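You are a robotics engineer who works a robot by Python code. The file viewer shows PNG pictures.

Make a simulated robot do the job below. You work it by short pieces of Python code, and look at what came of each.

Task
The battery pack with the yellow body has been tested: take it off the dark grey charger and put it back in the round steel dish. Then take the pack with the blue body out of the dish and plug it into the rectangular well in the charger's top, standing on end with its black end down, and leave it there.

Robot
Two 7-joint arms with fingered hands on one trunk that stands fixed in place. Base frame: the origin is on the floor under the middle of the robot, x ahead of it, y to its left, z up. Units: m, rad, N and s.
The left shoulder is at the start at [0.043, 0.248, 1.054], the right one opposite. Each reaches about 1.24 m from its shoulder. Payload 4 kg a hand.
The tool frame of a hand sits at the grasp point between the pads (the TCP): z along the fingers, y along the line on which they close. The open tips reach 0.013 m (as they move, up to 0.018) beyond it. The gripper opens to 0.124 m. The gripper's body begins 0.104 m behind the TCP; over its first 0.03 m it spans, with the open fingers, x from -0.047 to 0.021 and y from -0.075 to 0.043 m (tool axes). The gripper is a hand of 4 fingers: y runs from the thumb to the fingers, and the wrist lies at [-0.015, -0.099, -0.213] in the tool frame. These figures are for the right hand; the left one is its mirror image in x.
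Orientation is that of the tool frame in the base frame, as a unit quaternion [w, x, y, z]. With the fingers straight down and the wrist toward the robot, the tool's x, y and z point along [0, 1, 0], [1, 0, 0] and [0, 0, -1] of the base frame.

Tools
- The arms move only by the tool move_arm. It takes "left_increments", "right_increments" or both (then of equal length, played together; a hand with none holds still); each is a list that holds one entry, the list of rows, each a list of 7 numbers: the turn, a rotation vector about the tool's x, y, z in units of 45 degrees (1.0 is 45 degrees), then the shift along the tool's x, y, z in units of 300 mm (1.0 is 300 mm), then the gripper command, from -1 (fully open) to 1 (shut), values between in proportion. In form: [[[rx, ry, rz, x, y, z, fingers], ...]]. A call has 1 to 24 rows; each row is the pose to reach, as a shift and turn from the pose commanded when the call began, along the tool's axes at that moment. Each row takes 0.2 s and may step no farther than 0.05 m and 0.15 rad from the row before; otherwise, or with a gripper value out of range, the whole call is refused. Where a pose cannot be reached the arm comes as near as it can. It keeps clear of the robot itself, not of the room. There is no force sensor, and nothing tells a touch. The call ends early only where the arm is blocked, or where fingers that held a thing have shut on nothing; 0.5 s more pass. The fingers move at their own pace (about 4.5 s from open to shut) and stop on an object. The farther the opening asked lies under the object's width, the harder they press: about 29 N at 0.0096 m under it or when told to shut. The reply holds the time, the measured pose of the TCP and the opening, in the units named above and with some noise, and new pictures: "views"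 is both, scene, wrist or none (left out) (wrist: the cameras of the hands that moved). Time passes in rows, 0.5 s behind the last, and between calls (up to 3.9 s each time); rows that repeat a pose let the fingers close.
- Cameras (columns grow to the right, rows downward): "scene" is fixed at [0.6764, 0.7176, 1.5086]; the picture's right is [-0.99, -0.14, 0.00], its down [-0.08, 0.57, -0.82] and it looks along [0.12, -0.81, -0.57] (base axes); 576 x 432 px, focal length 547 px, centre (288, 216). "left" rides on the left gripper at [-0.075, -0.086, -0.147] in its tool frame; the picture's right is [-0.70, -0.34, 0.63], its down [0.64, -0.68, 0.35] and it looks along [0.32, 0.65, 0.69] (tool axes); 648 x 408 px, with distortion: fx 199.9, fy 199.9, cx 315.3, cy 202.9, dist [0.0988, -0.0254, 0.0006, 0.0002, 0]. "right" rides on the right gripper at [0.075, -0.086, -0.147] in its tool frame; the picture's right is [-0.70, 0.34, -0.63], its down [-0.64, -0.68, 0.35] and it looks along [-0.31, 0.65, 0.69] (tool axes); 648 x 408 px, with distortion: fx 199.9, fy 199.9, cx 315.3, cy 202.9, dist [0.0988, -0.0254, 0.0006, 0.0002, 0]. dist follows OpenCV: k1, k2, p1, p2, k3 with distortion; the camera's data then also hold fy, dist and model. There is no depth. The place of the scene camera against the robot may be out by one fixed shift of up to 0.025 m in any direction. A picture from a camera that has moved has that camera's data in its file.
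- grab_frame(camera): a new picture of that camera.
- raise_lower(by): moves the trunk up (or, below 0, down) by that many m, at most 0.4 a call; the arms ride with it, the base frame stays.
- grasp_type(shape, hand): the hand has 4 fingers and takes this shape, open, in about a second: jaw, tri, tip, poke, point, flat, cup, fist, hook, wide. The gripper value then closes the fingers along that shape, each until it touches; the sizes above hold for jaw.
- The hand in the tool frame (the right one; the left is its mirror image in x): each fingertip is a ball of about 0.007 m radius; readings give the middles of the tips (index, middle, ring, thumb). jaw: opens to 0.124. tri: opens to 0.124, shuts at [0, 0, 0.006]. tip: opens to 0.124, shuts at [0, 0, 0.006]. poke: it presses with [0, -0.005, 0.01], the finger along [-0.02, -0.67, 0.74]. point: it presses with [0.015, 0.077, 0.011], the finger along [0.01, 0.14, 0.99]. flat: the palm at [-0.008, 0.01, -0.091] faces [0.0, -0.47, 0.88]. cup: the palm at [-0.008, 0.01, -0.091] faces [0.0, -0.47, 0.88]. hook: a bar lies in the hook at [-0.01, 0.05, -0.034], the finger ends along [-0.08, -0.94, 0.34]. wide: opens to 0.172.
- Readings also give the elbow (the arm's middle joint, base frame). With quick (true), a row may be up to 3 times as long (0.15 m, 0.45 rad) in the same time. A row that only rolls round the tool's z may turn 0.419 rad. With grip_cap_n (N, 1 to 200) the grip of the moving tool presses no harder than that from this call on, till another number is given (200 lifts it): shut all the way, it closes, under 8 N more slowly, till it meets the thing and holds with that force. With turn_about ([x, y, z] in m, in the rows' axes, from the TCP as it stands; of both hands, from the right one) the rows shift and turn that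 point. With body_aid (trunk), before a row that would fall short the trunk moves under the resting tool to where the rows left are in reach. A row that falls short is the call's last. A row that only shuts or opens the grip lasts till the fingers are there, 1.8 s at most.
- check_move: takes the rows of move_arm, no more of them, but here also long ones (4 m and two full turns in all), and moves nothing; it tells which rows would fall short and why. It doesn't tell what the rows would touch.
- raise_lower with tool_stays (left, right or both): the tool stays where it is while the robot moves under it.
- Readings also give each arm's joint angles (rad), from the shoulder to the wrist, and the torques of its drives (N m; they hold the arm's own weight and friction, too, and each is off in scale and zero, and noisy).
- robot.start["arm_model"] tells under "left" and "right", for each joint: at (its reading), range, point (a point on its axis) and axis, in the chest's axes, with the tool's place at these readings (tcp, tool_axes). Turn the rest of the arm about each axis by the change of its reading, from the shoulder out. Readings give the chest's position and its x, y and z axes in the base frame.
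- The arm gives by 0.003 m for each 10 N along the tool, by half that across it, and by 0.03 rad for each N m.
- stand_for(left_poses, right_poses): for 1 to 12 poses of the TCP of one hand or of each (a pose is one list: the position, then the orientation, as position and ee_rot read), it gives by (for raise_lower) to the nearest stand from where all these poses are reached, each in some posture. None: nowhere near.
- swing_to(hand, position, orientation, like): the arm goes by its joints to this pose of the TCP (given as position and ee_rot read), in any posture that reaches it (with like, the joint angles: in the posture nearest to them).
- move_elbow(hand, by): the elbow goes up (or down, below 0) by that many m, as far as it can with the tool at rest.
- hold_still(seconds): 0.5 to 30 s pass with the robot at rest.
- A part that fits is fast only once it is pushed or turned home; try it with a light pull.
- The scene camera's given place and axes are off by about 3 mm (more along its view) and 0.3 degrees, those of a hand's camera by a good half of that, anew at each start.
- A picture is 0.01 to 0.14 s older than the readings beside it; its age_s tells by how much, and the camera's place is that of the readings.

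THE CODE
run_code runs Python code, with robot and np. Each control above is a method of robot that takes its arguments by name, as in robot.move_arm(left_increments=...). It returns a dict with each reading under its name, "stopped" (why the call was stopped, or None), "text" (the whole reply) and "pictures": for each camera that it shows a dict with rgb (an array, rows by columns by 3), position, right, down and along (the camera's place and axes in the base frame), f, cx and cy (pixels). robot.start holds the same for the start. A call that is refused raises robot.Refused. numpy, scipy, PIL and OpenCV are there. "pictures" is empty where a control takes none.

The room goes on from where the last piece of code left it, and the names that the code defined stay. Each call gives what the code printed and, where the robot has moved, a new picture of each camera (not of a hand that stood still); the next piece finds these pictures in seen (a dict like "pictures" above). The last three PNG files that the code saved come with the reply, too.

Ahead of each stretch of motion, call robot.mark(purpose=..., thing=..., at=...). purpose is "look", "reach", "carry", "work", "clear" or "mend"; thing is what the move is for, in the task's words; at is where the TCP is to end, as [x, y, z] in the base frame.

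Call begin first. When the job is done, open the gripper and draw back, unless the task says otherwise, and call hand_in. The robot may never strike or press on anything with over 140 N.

Request:
begin()

```text
The code runs in /workdir/runs/start0.
time_s: 0.0
left_position: [0.6505, 0.3121, 1.2375]
left_ee_rot: [-0.001, 0.707, 0.707, -0.001]
left_finger_gap: 0.1239
left_shape: jaw
left_fingertips: [[-0.0078, 0.0687, 0.0054], [0.0083, 0.0692, 0.0043], [0.0264, 0.0705, -0.0009], [0.0006, -0.0689, 0.0003]]
left_joint angles: [1.868, 0.892, -0.85, 1.888, 1.349, -1.948, 0.84]
left_joint torques: [37.33, -3.72, 13.45, -1.35, -0.92, 0.5, -0.03]
left_elbow: [0.3829, 0.6357, 1.1232]
right_position: [0.8156, -0.1576, 1.2138]
right_ee_rot: [0.0, 0.707, 0.707, -0.001]
right_finger_gap: 0.1235
right_shape: jaw
right_fingertips: [[0.0085, 0.069, 0.0054], [-0.0093, 0.0682, 0.0049], [-0.0257, 0.0703, -0.0006], [0.0003, -0.0694, 0.0009]]
right_joint angles: [1.925, 0.569, -1.075, 1.539, -1.969, 1.777, -2.309]
right_joint torques: [63.63, -5.27, 9.65, 4.77, -0.4, -0.43, 0.06]
right_elbow: [0.4868, -0.503, 1.1581]
trunk travel left (down, up): [-0.218, 0.26]
chest position: [0.0104, 0.0022, 1.0579]
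chest axes: [[0.9859, 0.0, -0.1676], [-0.0002, 1.0, -0.0011], [0.1676, 0.0011, 0.9859]]
at 0 s; pictures: scene, right, left
```

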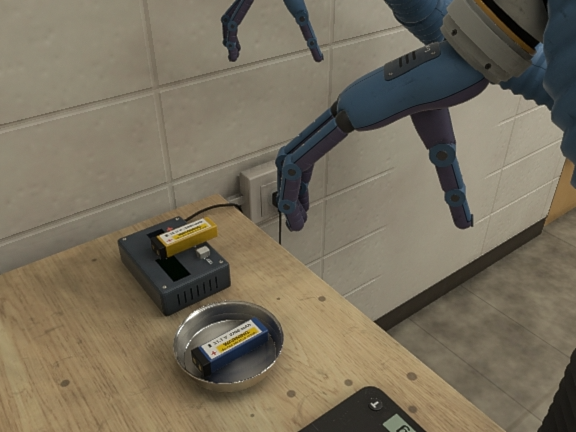

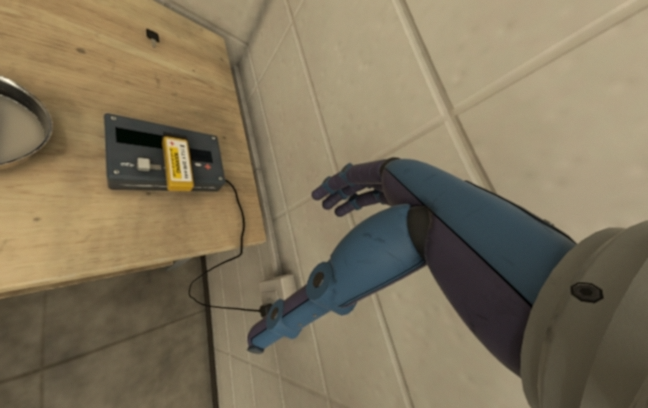

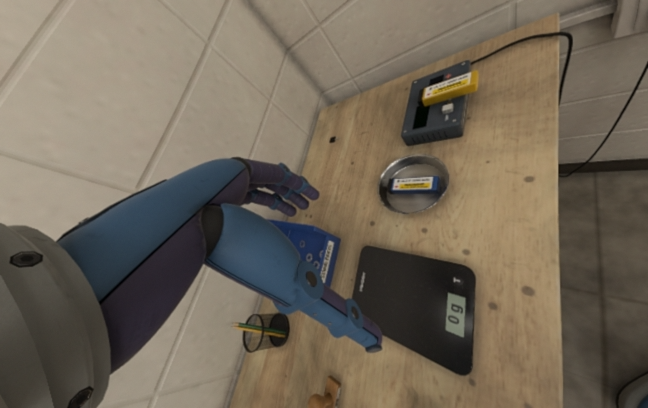

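```python
from PIL import Image
import cv2, json
S=robot.start
print(S.keys())
for k,v in S['pictures'].items():
    print(k,{a:(b if a!='rgb' else b.shape) for a,b in v.items()})
print(S['arm_model'])
def crop(p,box,s,name):
    im=Image.fromarray(p['rgb']).crop(box)
    im=im.resize((im.width*s,im.height*s),Image.BICUBIC); im.save(name)
P0=S['pictures']
crop(P0['scene'],(100,190,300,400),5,'a.png')
crop(P0['right'],(90,90,250,220),7,'b.png')
crop(P0['left'],(360,40,500,230),6,'c.png')
```

```text
dict_keys(['stopped', 'text', 'time_s', 'left_position', 'left_ee_rot', 'left_finger_gap', 'left_shape', 'left_fingertips', 'left_joint angles', 'left_joint torques', 'left_elbow', 'right_position', 'right_ee_rot', 'right_finger_gap', 'right_shape', 'right_fingertips', 'right_joint angles', 'right_joint torques', 'right_elbow', 'trunk travel left (down, up)', 'chest position', 'chest axes', 'pictures', 'arm_model'])
scene {'position': array([0.6764, 0.7176, 1.5086]), 'right': array([-0.9894, -0.1449,  0.    ]), 'down': array([-0.0831,  0.5671, -0.8194]), 'along': array([ 0.1187, -0.8108, -0.5732]), 'f': 547.4, 'cx': 288.0, 'cy': 216.0, 'age_s': 0.028, 'rgb': (432, 576, 3)}
right {'position': array([ 0.7306, -0.0837,  1.3606]), 'right': array([ 0.3381, -0.6961,  0.6334]), 'down': array([-0.6829, -0.6445, -0.3438]), 'along': array([ 0.6476, -0.3163, -0.6933]), 'f': 199.9, 'cx': 315.3, 'cy': 202.9, 'fy': 199.9, 'dist': array([ 0.0988, -0.0254,  0.0006,  0.0002,  0.    ]), 'model': 'radial', 'age_s': 0.025, 'rgb': (408, 648, 3)}
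left {'position': array([0.5644, 0.2369, 1.3836]), 'right': array([-0.3371, -0.6965, -0.6335]), 'down': array([-0.6821,  0.6444, -0.3455]), 'along': array([ 0.6489,  0.3156, -0.6923]), 'f': 199.9, 'cx': 315.3, 'cy': 202.9, 'fy': 199.9, 'dist': array([ 0.0988, -0.0254,  0.0006,  0.0002,  0.    ]), 'model': 'radial', 'age_s': 0.018, 'rgb': (408, 648, 3)}
{'left': {'at': [1.8682, 0.89186, -0.8498, 1.88914, 1.34862, -1.94849, 0.83898], 'range': [[-1.15192, 2.96706], [-0.40143, 2.56563], [-2.56563, 2.56563], [0.03491, 2.51327], [-2.86234, 2.86234], [-2.00713, 2.00713], [-3.00197, 3.00197]], 'point': [[0.0334, 0.1616, 0.0014], [0.0334, 0.2469, 0.0015], [0.1269, 0.3683, 0.0309], [0.3582, 0.6343, 0.1289], [0.4069, 0.5495, 0.2529], [0.4576, 0.3235, 0.4829], [0.4977, 0.3236, 0.4453]], 'axis': [[0.0002, -1.0, -0.0011], [-0.2987, -0.0011, 0.9543], [-0.5991, -0.7782, -0.1884], [0.7147, -0.4138, -0.5639], [-0.1551, 0.6924, -0.7047], [-0.5077, -0.6678, -0.5443], [-0.7305, -0.0013, 0.6829]], 'slides': [False, False, False, False, False, False, False], 'tcp': [0.5919, 0.3089, 0.2899], 'tool_axes': [[-0.0005, 1.0, 0.0013], [0.985, 0.0003, 0.1724], [0.1724, 0.0014, -0.985]]}, 'right': {'at': [1.92527, 0.56898, -1.07565, 1.53868, -1.96856, 1.77657, -2.30977], 'range': [[-1.15192, 2.96706], [-0.40143, 2.56563], [-2.56563, 2.56563], [0.03491, 2.51327], [-2.86234, 2.86234], [-2.00713, 2.00713], [-3.00197, 3.00197]], 'point': [[0.0335, -0.1639, 0.001], [0.0335, -0.2492, 0.001], [0.1565, -0.3333, 0.0472], [0.4536, -0.5024, 0.1776], [0.5283, -0.4119, 0.2832], [0.6266, -0.1759, 0.4862], [0.6667, -0.1759, 0.4486]], 'axis': [[0.0002, -1.0, -0.0011], [0.3527, 0.0011, -0.9357], [0.7884, -0.5389, 0.2965], [-0.5498, -0.4012, 0.7326], [0.301, 0.723, 0.6219], [-0.5054, 0.6739, -0.5389], [0.7301, 0.0011, -0.6833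]], 'slides': [False, False, False, False, False, False, False], 'tcp': [0.7608, -0.1606, 0.2932], 'tool_axes': [[-0.0005, 1.0, 0.0011], [0.9851, 0.0003, 0.1719], [0.1719, 0.0012, -0.9851]]}}
at 0 s; pictures: a.png, b.png, c.png
```

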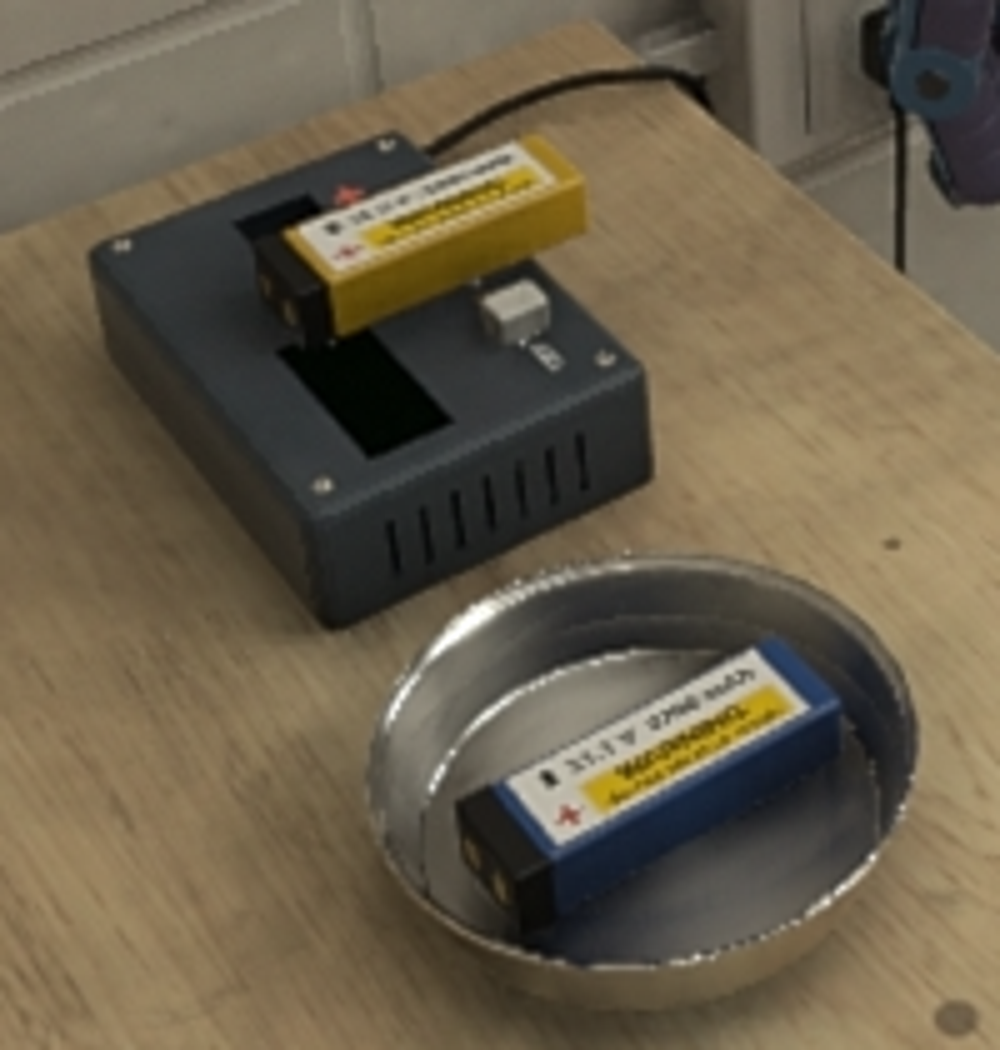

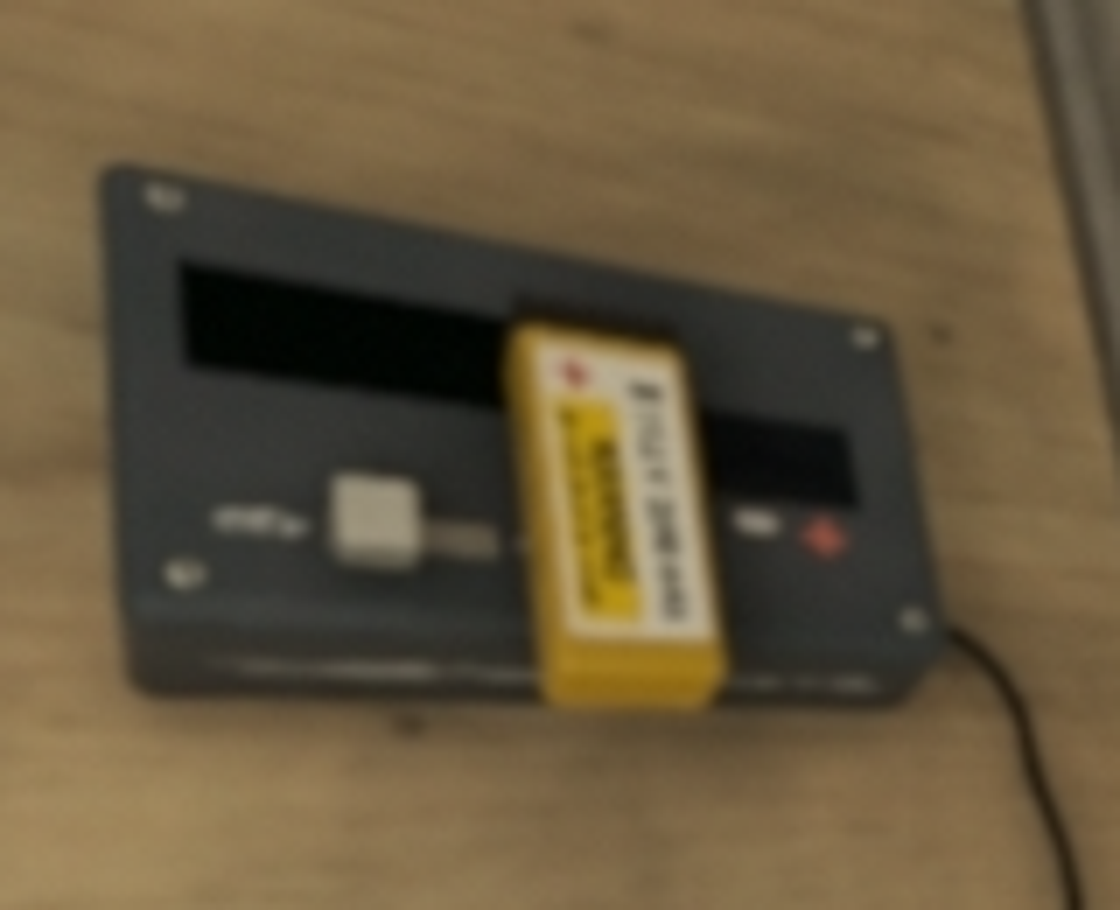

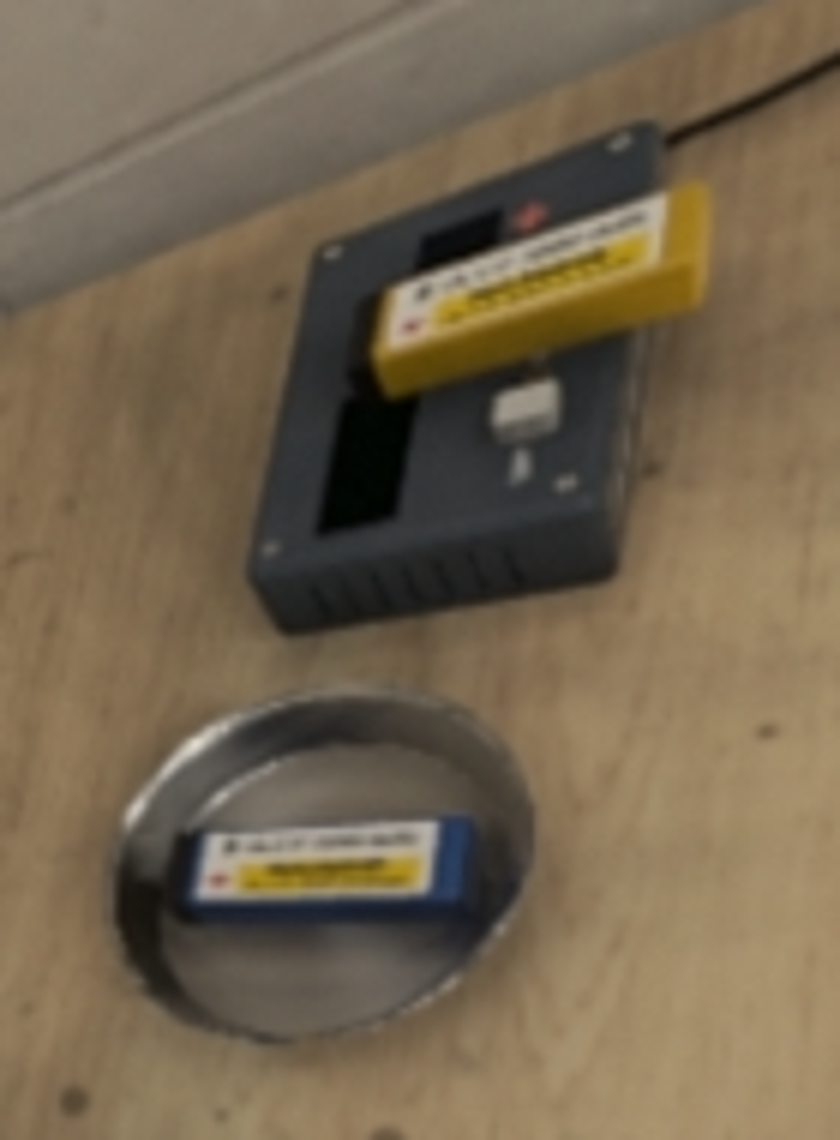

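```python
from scipy.spatial.transform import Rotation as Rot
def avg(cam,n=8):
    ps=[robot.grab_frame(camera=cam)['pictures'][cam] for i in range(n)]
    p=dict(ps[-1]); p['rgb']=np.mean([q['rgb'].astype(float) for q in ps],0).round().astype(np.uint8)
    for k in ['position','right','down','along']:
        p[k]=np.mean([q[k] for q in ps],0)
    return p
def ray(p,uv):
    u,v=uv
    if 'dist' in p:
        K=np.array([[p['f'],0,p['cx']],[0,p.get('fy',p['f']),p['cy']],[0,0,1]])
        x,y=cv2.undistortPointsIter(np.array([[[u,v]]],float),K,np.array(p['dist']),None,None,(3,100,1e-9))[0,0]
    else:
        x,y=(u-p['cx'])/p['f'],(v-p['cy'])/p['f']
    d=x*p['right']+y*p['down']+p['along']
    return np.array(p['position']),d/np.linalg.norm(d)
def proj(p,X):
    X=np.atleast_2d(X)-p['position']
    c=np.stack([X@p['right'],X@p['down'],X@p['along']],1)
    x,y=c[:,0]/c[:,2],c[:,1]/c[:,2]
    if 'dist' in p:
        k1,k2,p1,p2,k3=p['dist']; r2=x*x+y*y; f=1+k1*r2+k2*r2*r2
        x,y=x*f+2*p1*x*y+p2*(r2+2*x*x),y*f+p1*(r2+2*y*y)+2*p2*x*y
    return np.stack([x*p['f']+p['cx'],y*p['f']+p['cy']],1)
def tri(obs):
    A=np.zeros((3,3));b=np.zeros(3);rs=[]
    for p,uv in obs:
        o,d=ray(p,uv);M=np.eye(3)-np.outer(d,d);A+=M;b+=M@o;rs.append((o,M))
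    X=np.linalg.solve(A,b)
    return X,[round(float(np.linalg.norm(M@(X-o))),4) for o,M in rs]
def onz(p,uv,z):
    o,d=ray(p,uv);return o+d*(z-o[2])/d[2]
def un(box,s,uv): return (box[0]+(uv[0]+.5)/s-.5,box[1]+(uv[1]+.5)/s-.5)
np.set_printoptions(precision=4,suppress=True)
A0={c:avg(c) for c in ['scene','left','right']}
print(robot.grab_frame(camera='scene')['text'])
sb=((100,190),5); rb=((90,90),7); lb=((360,40),6)
pts={'screw far-left':((322,485),(165,197),(269,548)),
'screw far-right':((122,245),(865,336),(332,252)),
'screw near-right':((386,145),(914,620),(621,141)),
'screw near-left':((605,358),(184,574),(567,483)),
'plus':((348,194),(824,538),(529,215)),
'yplus':((347,252),(574,373),(411,327)),
'well far-right':((233,218),(848,430),(422,236)),
'well near-right':((311,193),(858,507),(502,208)),
'disp far-left':((369,458),(179,260),(318,534)),
'disp near-left':((455,424),(187,364),(394,520)),
'ylabel near-right':((515,143),(706,640),(667,194)),
'ylabel near-left':((555,180),(568,636),(661,259)),
}
for k,(s,r,l) in pts.items():
    s=un(*sb,s);r=un(*rb,r);l=un(*lb,l)
    X,e=tri([(P0['right'],r),(P0['left'],l)])
    print(k,X,e,proj(P0['scene'],X)[0]-np.array(s), tri([(P0['right'],r),(P0['left'],l),(P0['scene'],s)]))
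crop(A0['scene'],(110,200,240,320),8,'a.png')
crop(A0['scene'],(165,290,295,400),8,'b.png')
```

```text
taken
screw far-left [0.9445 0.1281 0.9501] [0.0001, 0.0001] [ 5.396  -3.9444] (array([0.9501, 0.1298, 0.9439]), [0.0028, 0.0031, 0.003])
screw far-right [1.0498 0.0232 0.9484] [0.0003, 0.0003] [ 5.4841 -2.4284] (array([1.0572, 0.0233, 0.9423]), [0.0026, 0.0032, 0.0031])
screw near-right [ 0.9796 -0.0462  0.9487] [0.0002, 0.0002] [ 5.0424 -2.3349] (array([ 0.9863, -0.0472,  0.9421]), [0.0028, 0.0032, 0.0034])
screw near-left [0.8742 0.059  0.9497] [0.0002, 0.0002] [ 4.8659 -2.7577] (array([0.8787, 0.0596, 0.9444]), [0.0028, 0.0029, 0.0036])
plus [ 0.9827 -0.0136  0.9495] [0.0003, 0.0003] [ 5.2104 -2.0383] (array([ 0.9891, -0.0141,  0.9437]), [0.0032, 0.0027, 0.0036])
yplus [0.9605 0.0469 0.9727] [0.0004, 0.0004] [ 5.2001 -2.2508] (array([0.9661, 0.0473, 0.9677]), [0.0026, 0.003, 0.0034])
well far-right [1.018  0.0052 0.9482] [0.0004, 0.0004] [ 5.0102 -1.5856] (array([1.0242, 0.0049, 0.9432]), [0.0026, 0.0028, 0.0033])
well near-right [ 0.9977 -0.0132  0.9488] [0.0008, 0.0008] [ 4.2209 -2.0841] (array([ 1.0033, -0.0136,  0.9435]), [0.0021, 0.003, 0.0026])
disp far-left [0.9327 0.1145 0.9508] [0.0006, 0.0006] [ 6.2034 -4.0503] (array([0.9389, 0.116 , 0.9439]), [0.0031, 0.0038, 0.0037])
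disp near-left [0.9142 0.0957 0.9485] [0.0006, 0.0006] [ 4.2971 -2.9124] (array([0.9185, 0.0967, 0.9435]), [0.0022, 0.0028, 0.0027])
ylabel near-right [ 0.923  -0.0191  0.973 ] [0.0001, 0.0001] [ 4.9526 -1.8591] (array([ 0.9283, -0.0197,  0.9679]), [0.003, 0.0027, 0.0038])
ylabel near-left [ 0.9025 -0.0002  0.9739] [0.0001, 0.0001] [ 5.8384 -2.2643] (array([ 0.9083, -0.0005,  0.9682]), [0.0036, 0.0031, 0.0045])
at 0 s; pictures: a.png, b.png
```

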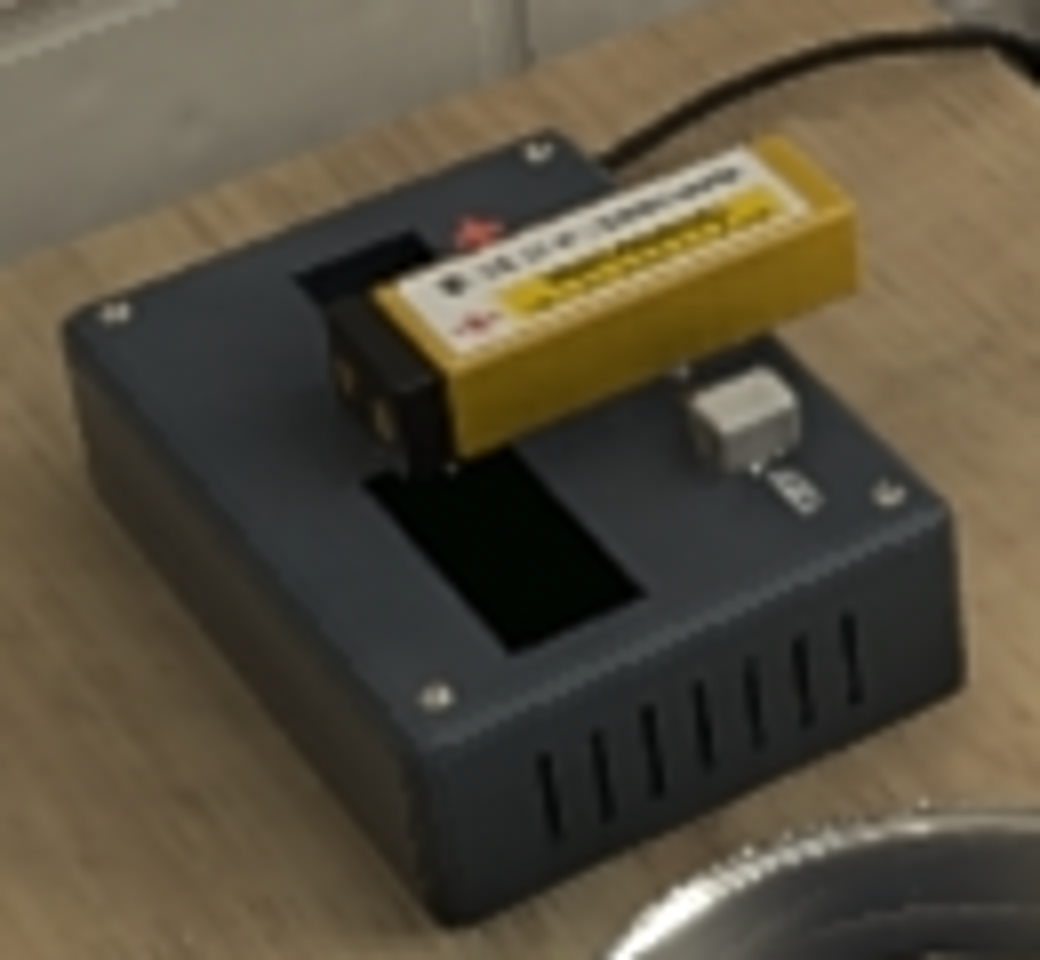

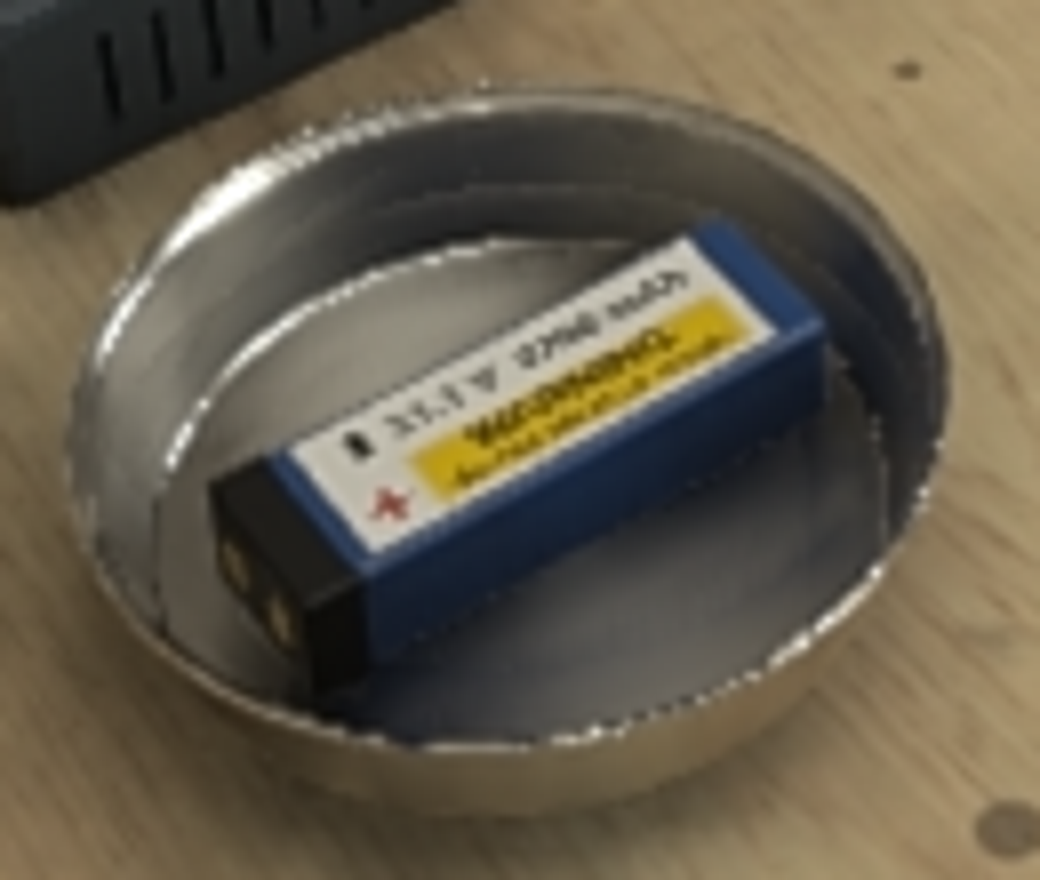

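```python
from scipy.optimize import least_squares
Xs=[];us=[]
for k,(s,r,l) in pts.items():
    Xs.append(tri([(P0['right'],un(*rb,r)),(P0['left'],un(*lb,l))])[0]);us.append(un(*sb,s))
Xs=np.array(Xs);us=np.array(us)
crop(A0['left'],(0,0,648,408),2,'a.png')
crop(A0['right'],(0,0,648,408),2,'b.png')
crop(A0['scene'],(0,0,576,432),2,'c.png')
```

```text
at 0 s; pictures: a.png, b.png, c.png
```

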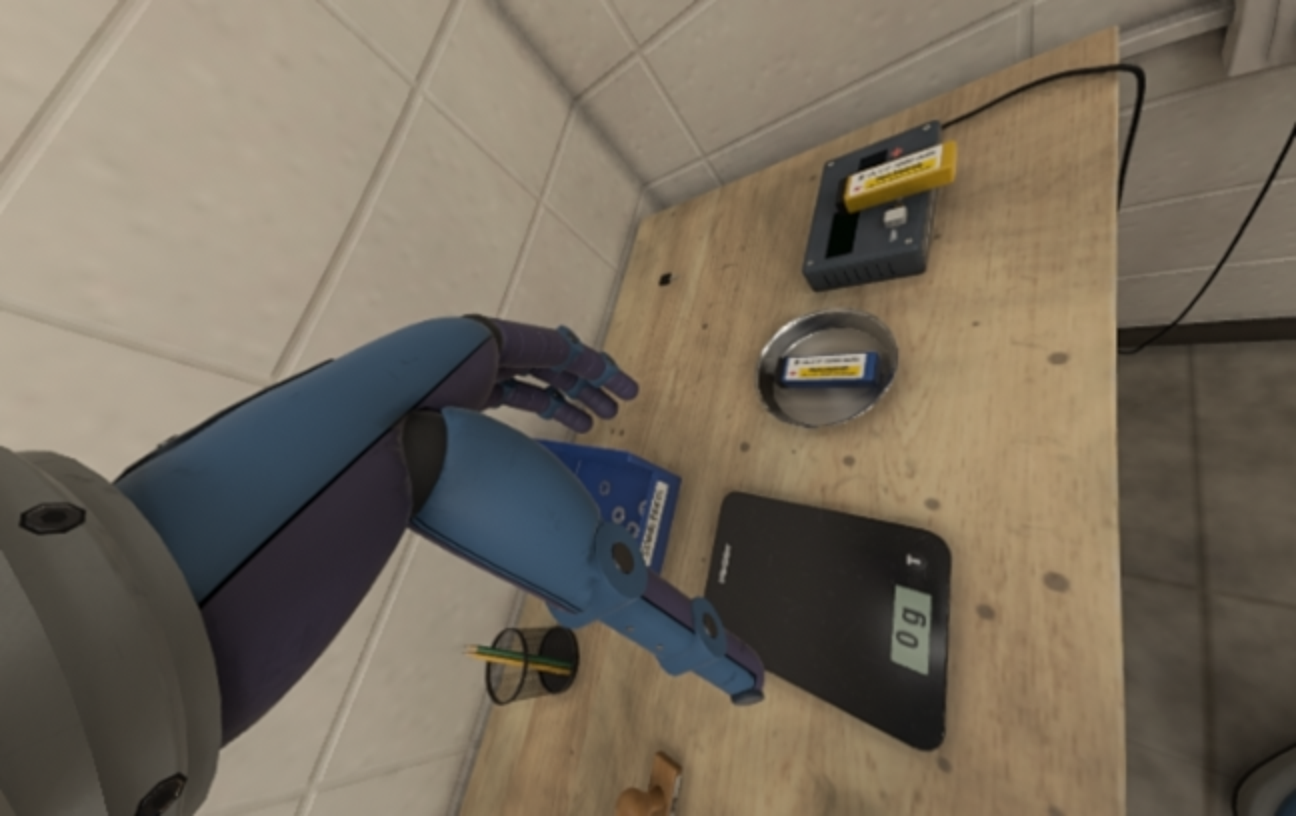

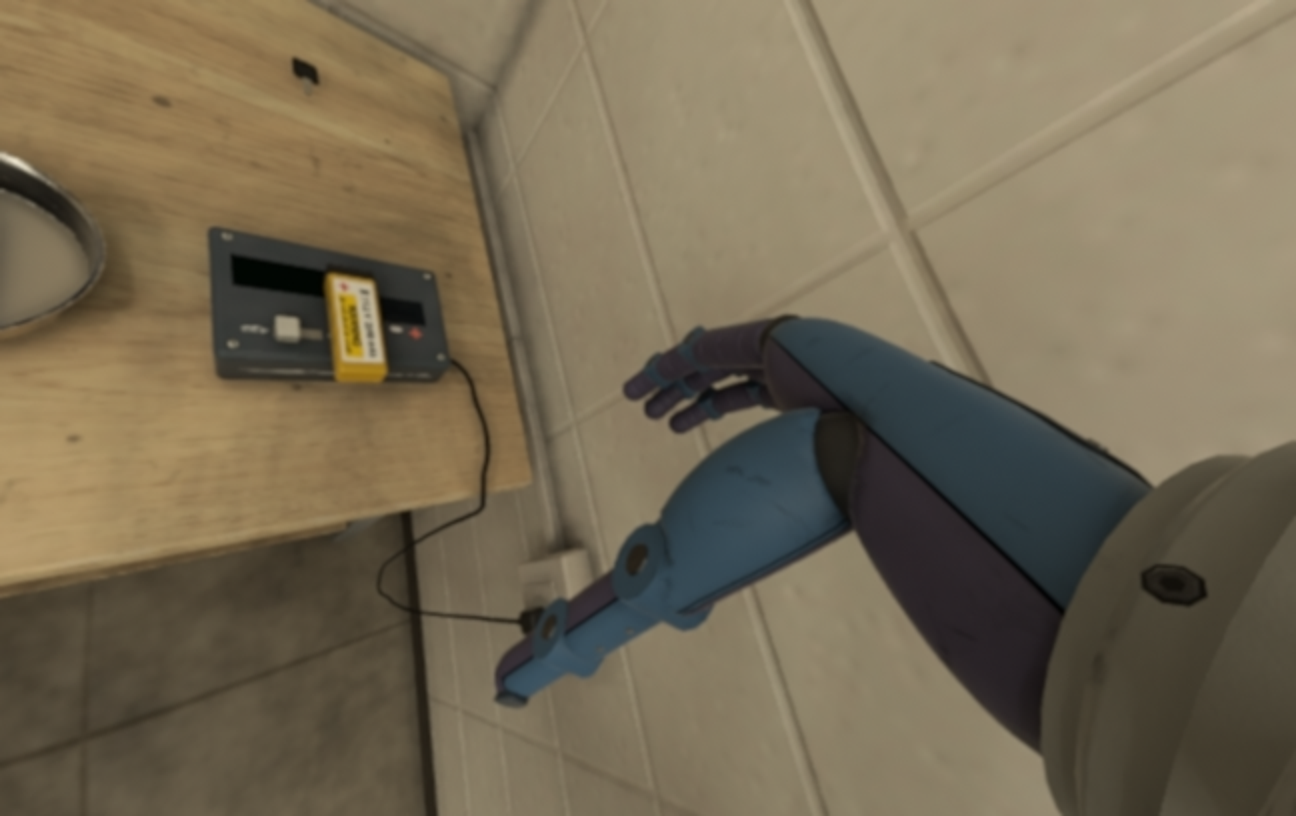

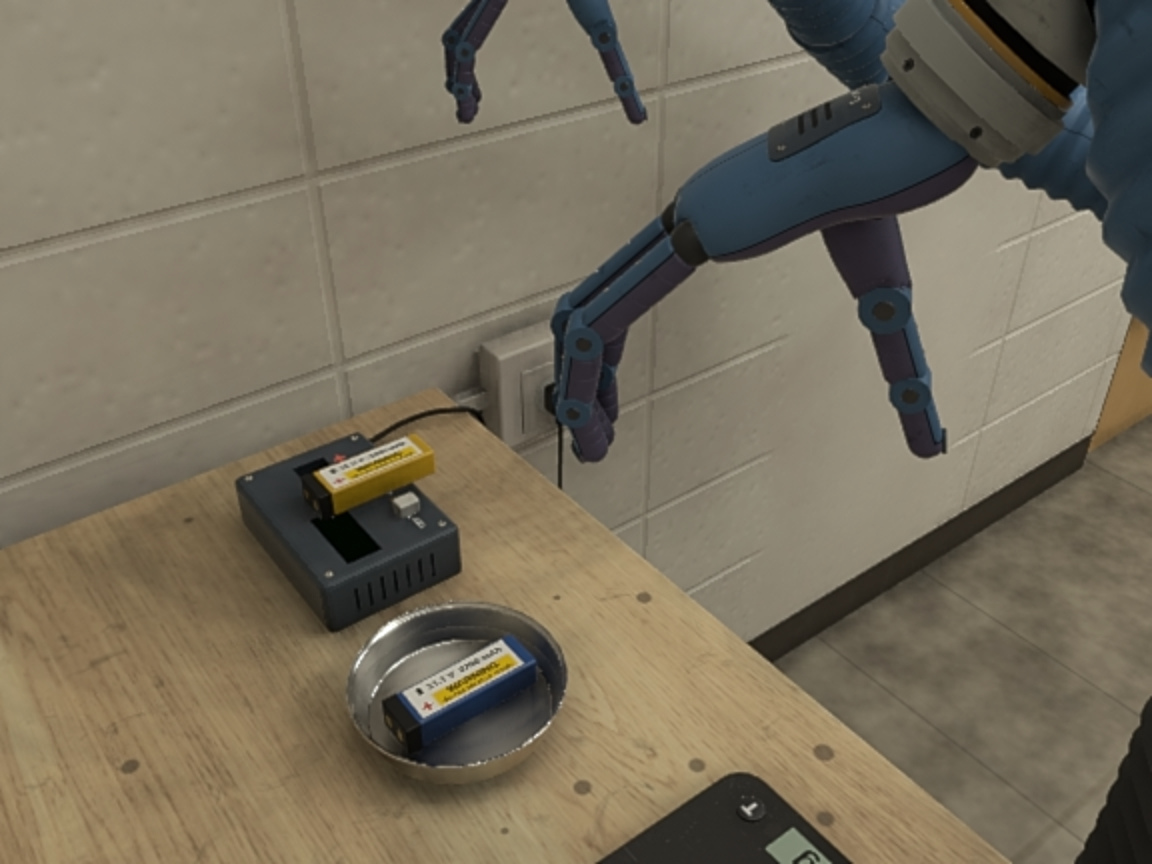

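```python
h=lambda uv:un((0,0),2,uv)
L0,R0,S0=A0['left'],A0['right'],A0['scene']
tc=tri([(L0,h((1117,27))),(R0,h((531,484)))]);print('table corner',tc)
print('far corner',tri([(L0,h((640,222))),(R0,h((447,76)))]))
kn=tri([(L0,h((975,324))),(R0,h((73,438)))]);print('knot',kn)
kn2=tri([(L0,h((705,326))),(R0,h((161,101)))]);print('knot2',kn2)
print('wall joint',tri([(L0,h((640,50))),(R0,h((585,48)))]))
Xa=np.vstack([Xs,tc[0],kn[0]]);ua=np.vstack([us,h((437,389)),h((556,597))])
# fingertips as extra calibration
def R_of(q): return Rot.from_quat([q[1],q[2],q[3],q[0]]).as_matrix()
def q_of(R):
    q=Rot.from_matrix(R).as_quat();return [q[3],q[0],q[1],q[2]]
for hand,uv in [('left',(926,441)),('right',(637,114))]:
    X=np.array(S[hand+'_position'])+R_of(S[hand+'_ee_rot'])@np.array(S[hand+'_fingertips'][3])
    Xa=np.vstack([Xa,X]);ua=np.vstack([ua,h(uv)])
def adj(p,x):
    q=dict(p);q['position']=p['position']+x[:3];Rm=Rot.from_rotvec(x[3:6]).as_matrix()
    for k in['right','down','along']:q[k]=Rm@p[k]
    return q
f=lambda x:np.r_[(proj(adj(S0,x),Xa)-ua).ravel()/0.8,x[:3]/0.015,x[3:]/0.005]
r=least_squares(f,np.zeros(6));print(r.x,r.fun.round(1));sx=r.x
SC=adj(S0,sx)
b2=((165,290),8)
for k,s,l in [('bplus',(391,503),(219,880)),('label near-right',(688,238),(439,822)),('label near-left',(777,331),(431,895)),('label far-left',(372,552),(198,900)),('label far-right',(287,446),(212,831))]:
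    print(k,tri([(SC,un(*b2,s)),(L0,un(*lb,l))]))
for k,s,l in [('k',(644,597),(1058,358)),('k',(823,752),(1056,581)),('k',(697,765),(932,504)),('k',(582,787),(849,461)),('k',(130,766),(705,326))]:
    print(k,tri([(SC,h(s)),(L0,h(l))]))
print('wall floor',onz(SC,h((775,660)),0),onz(SC,h((1083,465)),0),onz(R0,h((403,520)),0),onz(R0,h((424,810)),0))
```

```text
table corner (array([ 0.9535, -0.2207,  0.8904]), [0.0011, 0.0011])
far corner (array([1.4266, 0.2451, 0.8867]), [0.0016, 0.0016])
knot (array([0.7811, 0.0761, 0.897 ]), [0.0001, 0.0001])
knot2 (array([1.0401, 0.276 , 0.8981]), [0.0008, 0.0008])
wall joint (array([1.3596, 0.0782, 1.1124]), [0.0008, 0.0008])
[-0.001  -0.0096 -0.0017  0.0008  0.0004 -0.0055] [ 0.1 -0.8 -0.2  0.2  0.1 -0.3  0.3 -0.1  0.1  0.3 -0.1  0.4 -0.5  1.1
 -1.2  0.3  1.2 -1.1 -0.9  0.1  0.2  0.3  1.4 -0.  -0.6  0.1 -0.4  0.4
 -0.6  0.   1.4 -0.9 -0.1 -0.6 -0.1  0.2  0.1 -1.1]
bplus (array([0.8437, 0.2299, 0.9351]), [0.0002, 0.0002])
label near-right (array([0.8057, 0.1643, 0.9362]), [0.0001, 0.0001])
label near-left (array([0.7858, 0.1835, 0.9355]), [0.0005, 0.0005])
label far-left (array([0.8437, 0.2405, 0.9345]), [0.0006, 0.0006])
label far-right (array([0.8649, 0.2188, 0.9335]), [0.0002, 0.0002])
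k (array([0.7115, 0.0673, 0.8991]), [0.0005, 0.0005])
k (array([0.5772, 0.2007, 0.8978]), [0.0011, 0.0011])
k (array([0.6618, 0.2236, 0.8979]), [0.0009, 0.0009])
k (array([0.736 , 0.2515, 0.8969]), [0.0003, 0.0003])
k (array([1.0422, 0.276 , 0.8948]), [0.0001, 0.0001])
wall floor [ 0.5088 -0.7466  0.    ] [-0.1977 -1.4554  0.    ] [ 1.0576 -0.2144  0.    ] [ 0.5724 -0.6868  0.    ]
at 0 s; pictures: none, as the robot has not moved
```

```python
s2=np.sqrt(.5)
T=np.array([[s2,s2,0],[-s2,s2,0],[0,0,1]])  # columns u,v,z
W=lambda *a:T@np.array(a if len(a)==3 else a[0],float)
U=lambda X:T.T@np.array(X)
def topview(p,z,u0,u1,v0,v1,res=0.00025,grid=0.01,gamma=1.0):
    uu,vv=np.meshgrid(np.arange(u0,u1,res),np.arange(v1,v0,-res))
    X=np.stack([uu.ravel(),vv.ravel(),np.full(uu.size,z)],1)@T.T
    px=proj(p,X).astype(np.float32)
    im=cv2.remap(p['rgb'],px[:,0].reshape(uu.shape),px[:,1].reshape(uu.shape),cv2.INTER_CUBIC)
    im=(255*(im/255.)**gamma).astype(np.uint8)
    if grid:
        for a in np.arange(np.ceil(u0/grid-1e-6)*grid,u1,grid):
            x=int(round((a-u0)/res))
            if round(a/grid)%2==0: cv2.putText(im,'%.3f'%a,(x-18,12),0,0.4,(0,255,0),1)
            for b in np.arange(np.ceil(v0/grid-1e-6)*grid,v1,grid):
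                y=int(round((v1-b)/res));cv2.drawMarker(im,(x,y),(0,255,0),0,5,1)
        for b in np.arange(np.ceil(v0/grid-1e-6)*grid,v1,grid):
            cv2.putText(im,'%.3f'%b,(0,int((v1-b)/res)+4),0,0.4,(0,255,0),1)
    return im
def save(im,n): Image.fromarray(im).save(n)
# rim circle fit
rs=[un(*b2,q) for q in [(72,430),(100,330),(180,210),(300,130),(480,90),(620,95),(780,145),(900,250),(945,380),(925,490),(875,580),(790,660),(600,738),(470,750),(300,720),(170,650),(95,550)]]
rl=[un(*lb,q) for q in [(113,880),(125,815),(190,740),(280,695),(380,685),(470,715),(525,780),(535,840),(505,930),(430,995),(290,1042),(200,1025),(130,965)]]
rr=[h(q) for q in [(5,152),(50,180),(90,217),(105,255),(95,285),(55,314),(5,329)]]
def f(x):
    e=[]
    for p,q in [(SC,rs),(L0,rl),(R0,rr)]:
        for uv in q:
            X=U(onz(p,uv,x[2]));e.append(np.hypot(*(X[:2]-x[:2]))-x[3])
    return np.array(e)
r=least_squares(f,[.44,.73,.93,.075]);print(r.x,r.fun.round(4));dish=r.x
save(np.hstack([topview(SC,0.935,0.34,0.54,0.63,0.83,0.0003),topview(L0,0.935,0.34,0.54,0.63,0.83,0.0003)]),'a.png')
save(np.hstack([topview(p,0.973,0.60,0.71,0.60,0.76,0.00022) for p in (SC,L0,R0)]),'b.png')
save(np.hstack([topview(p,0.911,0.34,0.54,0.63,0.83,0.0004) for p in (SC,L0,R0)]),'c.png')
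```

```text
[0.4411 0.7312 0.9378 0.0745] [-0.0005 -0.0008  0.0015  0.0023 -0.0001 -0.001  -0.0006 -0.0002  0.0004
  0.0005  0.0013  0.0019  0.0011  0.0005 -0.0002 -0.0001 -0.0006 -0.0031
  0.0011  0.0014  0.0004 -0.0006 -0.001  -0.0006 -0.0001  0.001  -0.0006
 -0.0002 -0.0012 -0.0024  0.0027 -0.0005 -0.0008 -0.0001  0.0005  0.0002
 -0.0012]
at 0 s; pictures: a.png, b.png, c.png
```

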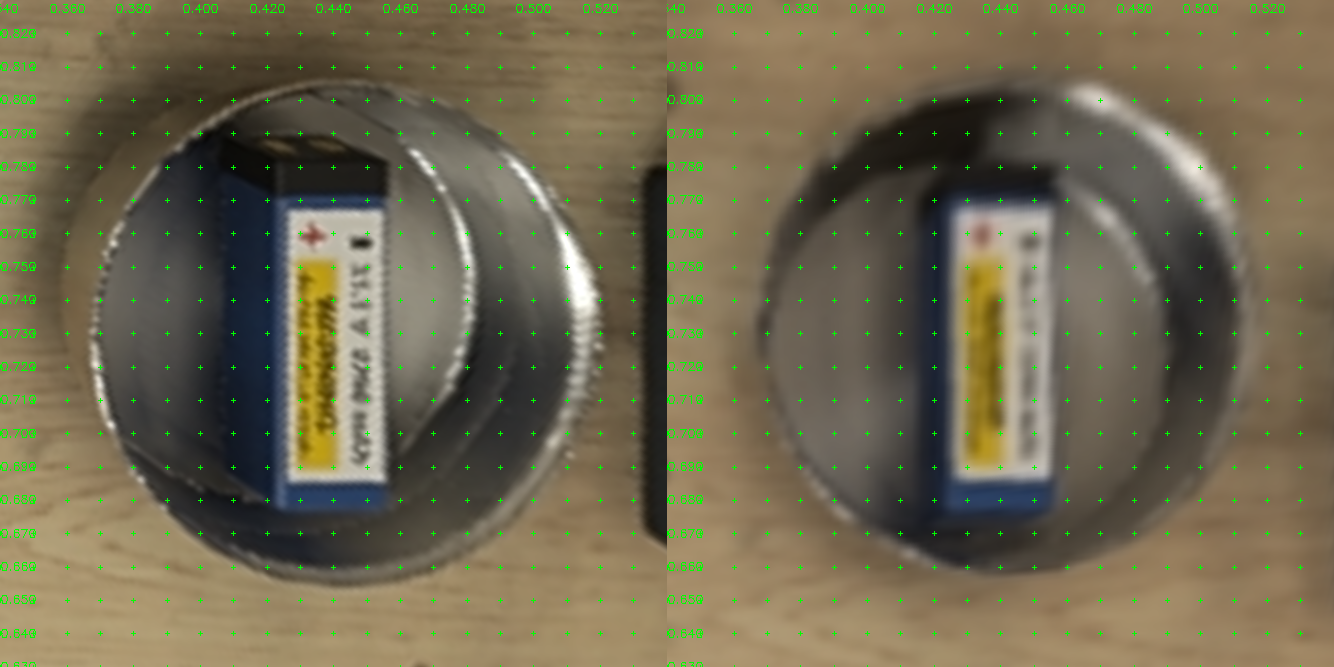

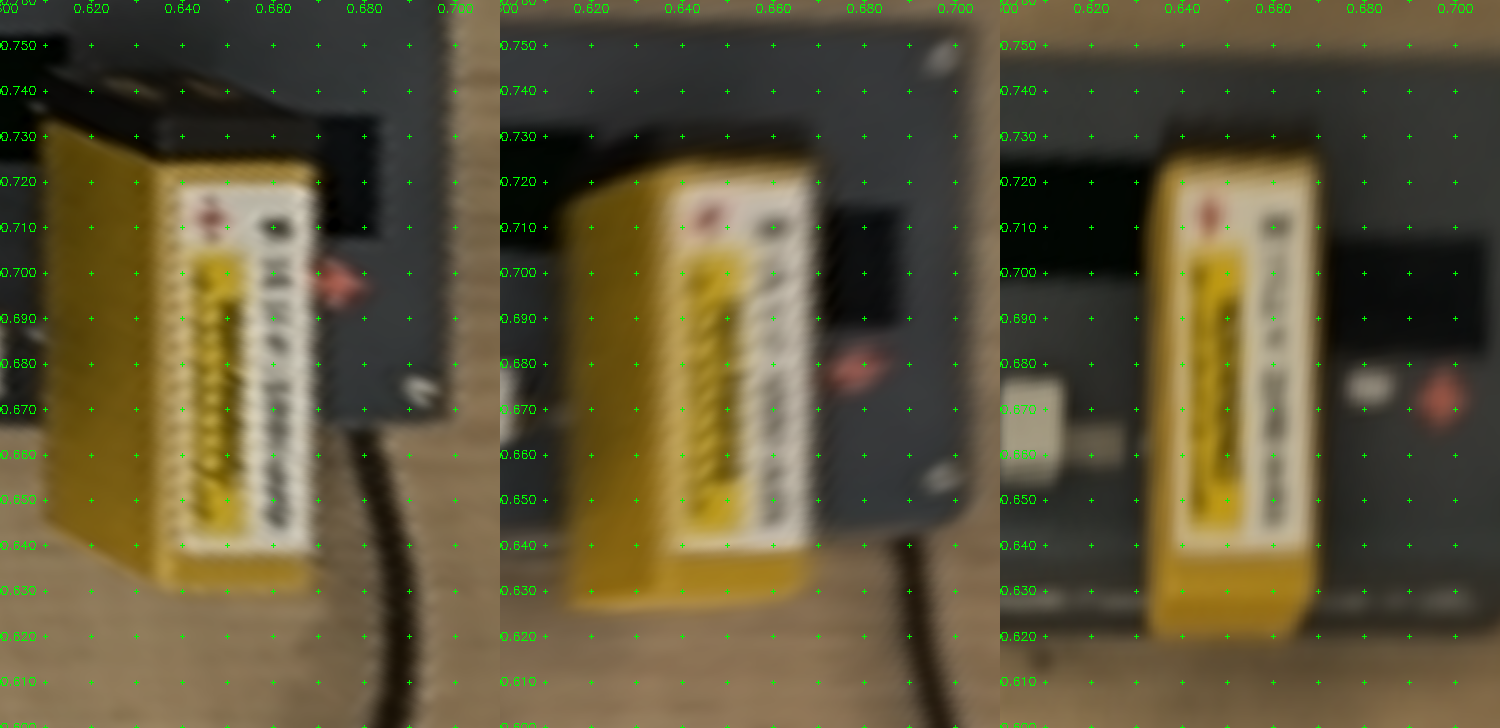

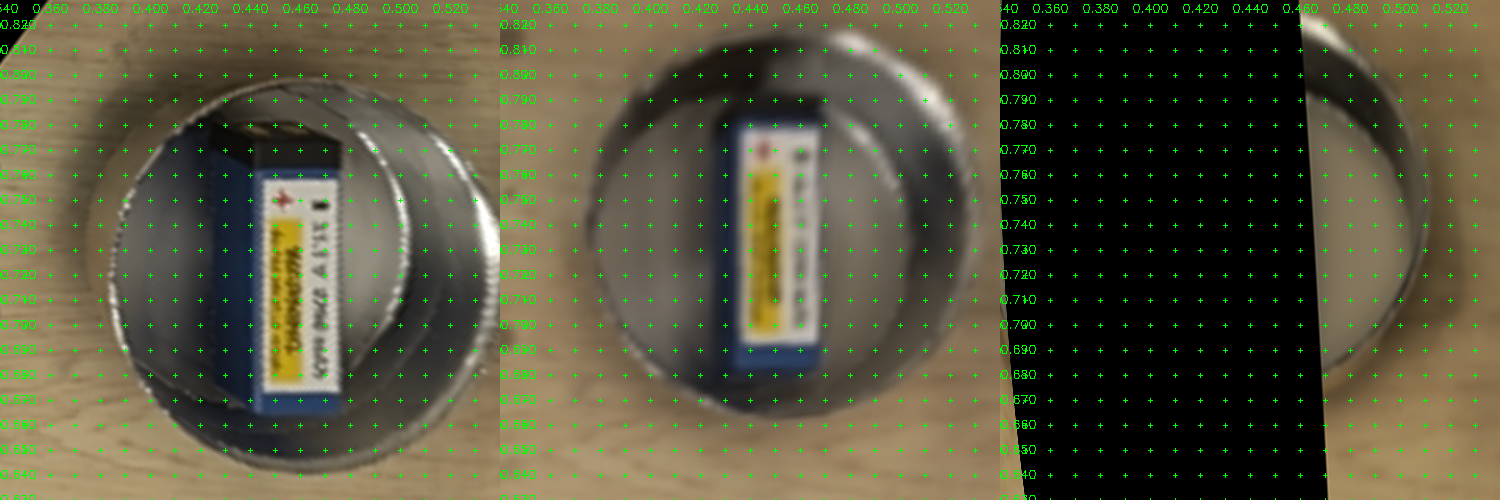

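```python
AM=S['arm_model']
def fk(hand,q,st=S,allp=False):
    m=AM[hand];R=np.eye(3);t=np.zeros(3);P=[]
    for i in range(7):
        a=np.array(m['axis'][i]);a/=np.linalg.norm(a);p=np.array(m['point'][i])
        P.append(R@p+t)
        Ri=Rot.from_rotvec(a*(q[i]-m['at'][i])).as_matrix()
        t=R@(p-Ri@p)+t;R=R@Ri
    C=np.array(st['chest axes']).T;c=np.array(st['chest position'])
    pos=C@(R@np.array(m['tcp'])+t)+c;Rt=C@R@np.array(m['tool_axes']).T
    if allp:return pos,Rt,np.array(P)@C.T+c
    return pos,Rt
print(fk('right',S['right_joint angles'],allp=True))
def ik(hand,pos,Rt,q0,w=0.01,st=S):
    rg=np.array(AM[hand]['range']);q0=np.clip(q0,rg[:,0]+1e-3,rg[:,1]-1e-3)
    def f(q):
        p,R=fk(hand,q,st);return np.r_[(p-pos)*3,Rot.from_matrix(R@Rt.T).as_rotvec(),w*(q-q0)]
    r=least_squares(f,q0,bounds=(rg[:,0],rg[:,1]));return r.x,np.linalg.norm(r.fun[:6])
def Rg(sy,tilt):
    t=np.radians(tilt);y=W(sy,0,0);z=W(0,np.sin(t),-np.cos(t));return np.stack([np.cross(y,z),y,z],1)
rng=np.random.default_rng(0)
for hand in['right','left']:
  for nm,p,R in [('dish -u',W(.4405,.712,.926),Rg(-1,38)),('well +u',W(.697,.709,1.0),Rg(1,52)),('dish +u',W(.4405,.712,.926),Rg(1,38)),('well -u',W(.697,.709,1.0),Rg(-1,52)),('yellow',W(.652,.69,.965),Rg(1,0))]:
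    qs=np.array(S[hand+'_joint angles']);out=[]
    for d in [(0,1,0),(0,1,4),(0,1,-4),(np.pi,-1,0),(-np.pi,-1,0),(np.pi,-1,3),(-np.pi,-1,-3)]:
        q0=qs.copy();q0[4]+=d[0];q0[5]*=d[1];q0[6]+=d[2]
        q,e=ik(hand,p,R,q0)
        if e<0.003 and all(np.abs(q-o).max()>0.8 for o in out):
            out.append(q);print(hand,nm,q.round(2),'elbow',U(fk(hand,q,allp=True)[2][3]).round(2))
save(np.vstack([topview(p,0.961,0.56,0.74,0.64,0.72,0.00022) for p in (SC,L0,R0)]),'a.png')
save(np.vstack([topview(p,0.949,0.56,0.74,0.66,0.74,0.00022,gamma=.6) for p in (SC,L0,R0)]),'b.png')
```

```text
(array([ 0.8095, -0.1581,  1.2197]), array([[ 0.0002,  1.    ,  0.0046],
       [ 1.    , -0.0002,  0.0006],
       [ 0.0005,  0.0046, -1.    ]]), array([[ 0.0436, -0.1617,  1.0535],
       [ 0.0436, -0.247 ,  1.0535],
       [ 0.1727, -0.3311,  1.0785],
       [ 0.4875, -0.5   ,  1.1574],
       [ 0.5788, -0.4094,  1.249 ],
       [ 0.7095, -0.1732,  1.4325],
       [ 0.7428, -0.1733,  1.3887]]))
right dish -u [ 2.29  0.11 -2.37  1.41 -2.86 -0.69 -2.46] elbow [0.55 0.16 1.31]
right dish -u [ 1.37  0.16 -0.89  1.41 -1.56  1.34  1.62] elbow [0.59 0.16 0.89]
right dish -u [ 1.37  0.16 -0.89  1.41  1.58 -1.34 -1.52] elbow [0.59 0.16 0.89]
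right well +u [ 1.43  0.34 -0.97  1.49 -2.75  1.33 -1.15] elbow [0.65 0.1  0.92]
right well +u [ 2.07  0.41 -1.95  1.49 -2.32  0.95 -0.56] elbow [0.66 0.06 1.2 ]
right well +u [ 1.4   0.32 -0.93  1.49  0.36 -1.34  1.97] elbow [0.64 0.1  0.91]
right dish +u [ 1.45  0.13 -1.18  1.67 -2.75  1.77 -0.97] elbow [0.59 0.19 0.92]
right dish +u [ 1.42  0.12 -1.14  1.67  0.36 -1.78  2.14] elbow [0.58 0.19 0.91]
right well -u [ 2.16  0.26 -2.35  0.99 -2.86 -1.03 -2.7 ] elbow [0.62 0.11 1.24]
right well -u [ 1.46  0.22 -0.66  0.99 -1.44  1.45  1.09] elbow [0.62 0.15 0.94]
right well -u [ 1.47  0.23 -0.68  0.99  1.72 -1.44 -2.06] elbow [0.63 0.14 0.95]
right yellow [ 1.76  0.12 -1.33  1.07 -2.34  1.85 -1.58] elbow [0.59 0.21 1.07]
right yellow [ 1.74  0.11 -1.3   1.07  0.78 -1.86  1.55] elbow [0.59 0.21 1.07]
left dish -u [ 2.15  0.32 -2.13  1.52  1.62 -2.01 -2.71] elbow [0.09 0.63 1.24]
left dish -u [ 2.15  0.32 -2.13  1.52 -1.52  2.01  0.43] elbow [0.09 0.63 1.24]
left well +u [ 1.79  0.3  -1.48  1.36  0.64 -1.22  0.09] elbow [0.13 0.65 1.09]
left well +u [ 1.17 -0.25 -0.25  1.36  2.86  1.39  2.32] elbow [0.27 0.42 0.82]
left well +u [ 1.3   0.02 -0.63  1.36  0.05 -1.43 -0.5 ] elbow [0.21 0.54 0.86]
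left well +u [ 1.45  0.17 -0.93  1.36 -2.86  1.39  2.87] elbow [0.17 0.6  0.93]
left well +u [ 1.85  0.3  -1.58  1.36 -2.45  1.18 -3.  ] elbow [0.13 0.65 1.11]
left dish +u [ 1.59  0.78 -1.29  1.95  0.77 -1.32  0.15] elbow [-0.11  0.72  1.01]
left dish +u [ 0.9  -0.38  0.15  1.95  2.86  1.74  1.9 ] elbow [0.24 0.32 0.72]
left dish +u [ 0.92  0.1  -0.22  1.95  0.15 -1.78 -0.71] elbow [0.09 0.51 0.7 ]
left dish +u [ 1.01  0.36 -0.46  1.95 -2.76  1.7   2.72] elbow [0.01 0.6  0.75]
left dish +u [ 1.61  0.79 -1.31  1.95 -2.36  1.31 -2.98] elbow [-0.11  0.73  1.01]
left well -u [ 1.94 -0.33 -2.32  0.36 -1.7   2.01 -0.08] elbow [0.33 0.41 1.13]
left yellow [ 1.59  0.33 -1.03  1.2   1.26 -1.33 -0.02] elbow [0.11 0.66 1.  ]
left yellow [ 1.41  0.18 -0.62  1.2  -2.22  1.55  3.  ] elbow [0.16 0.61 0.92]
at 0 s; pictures: a.png, b.png
```

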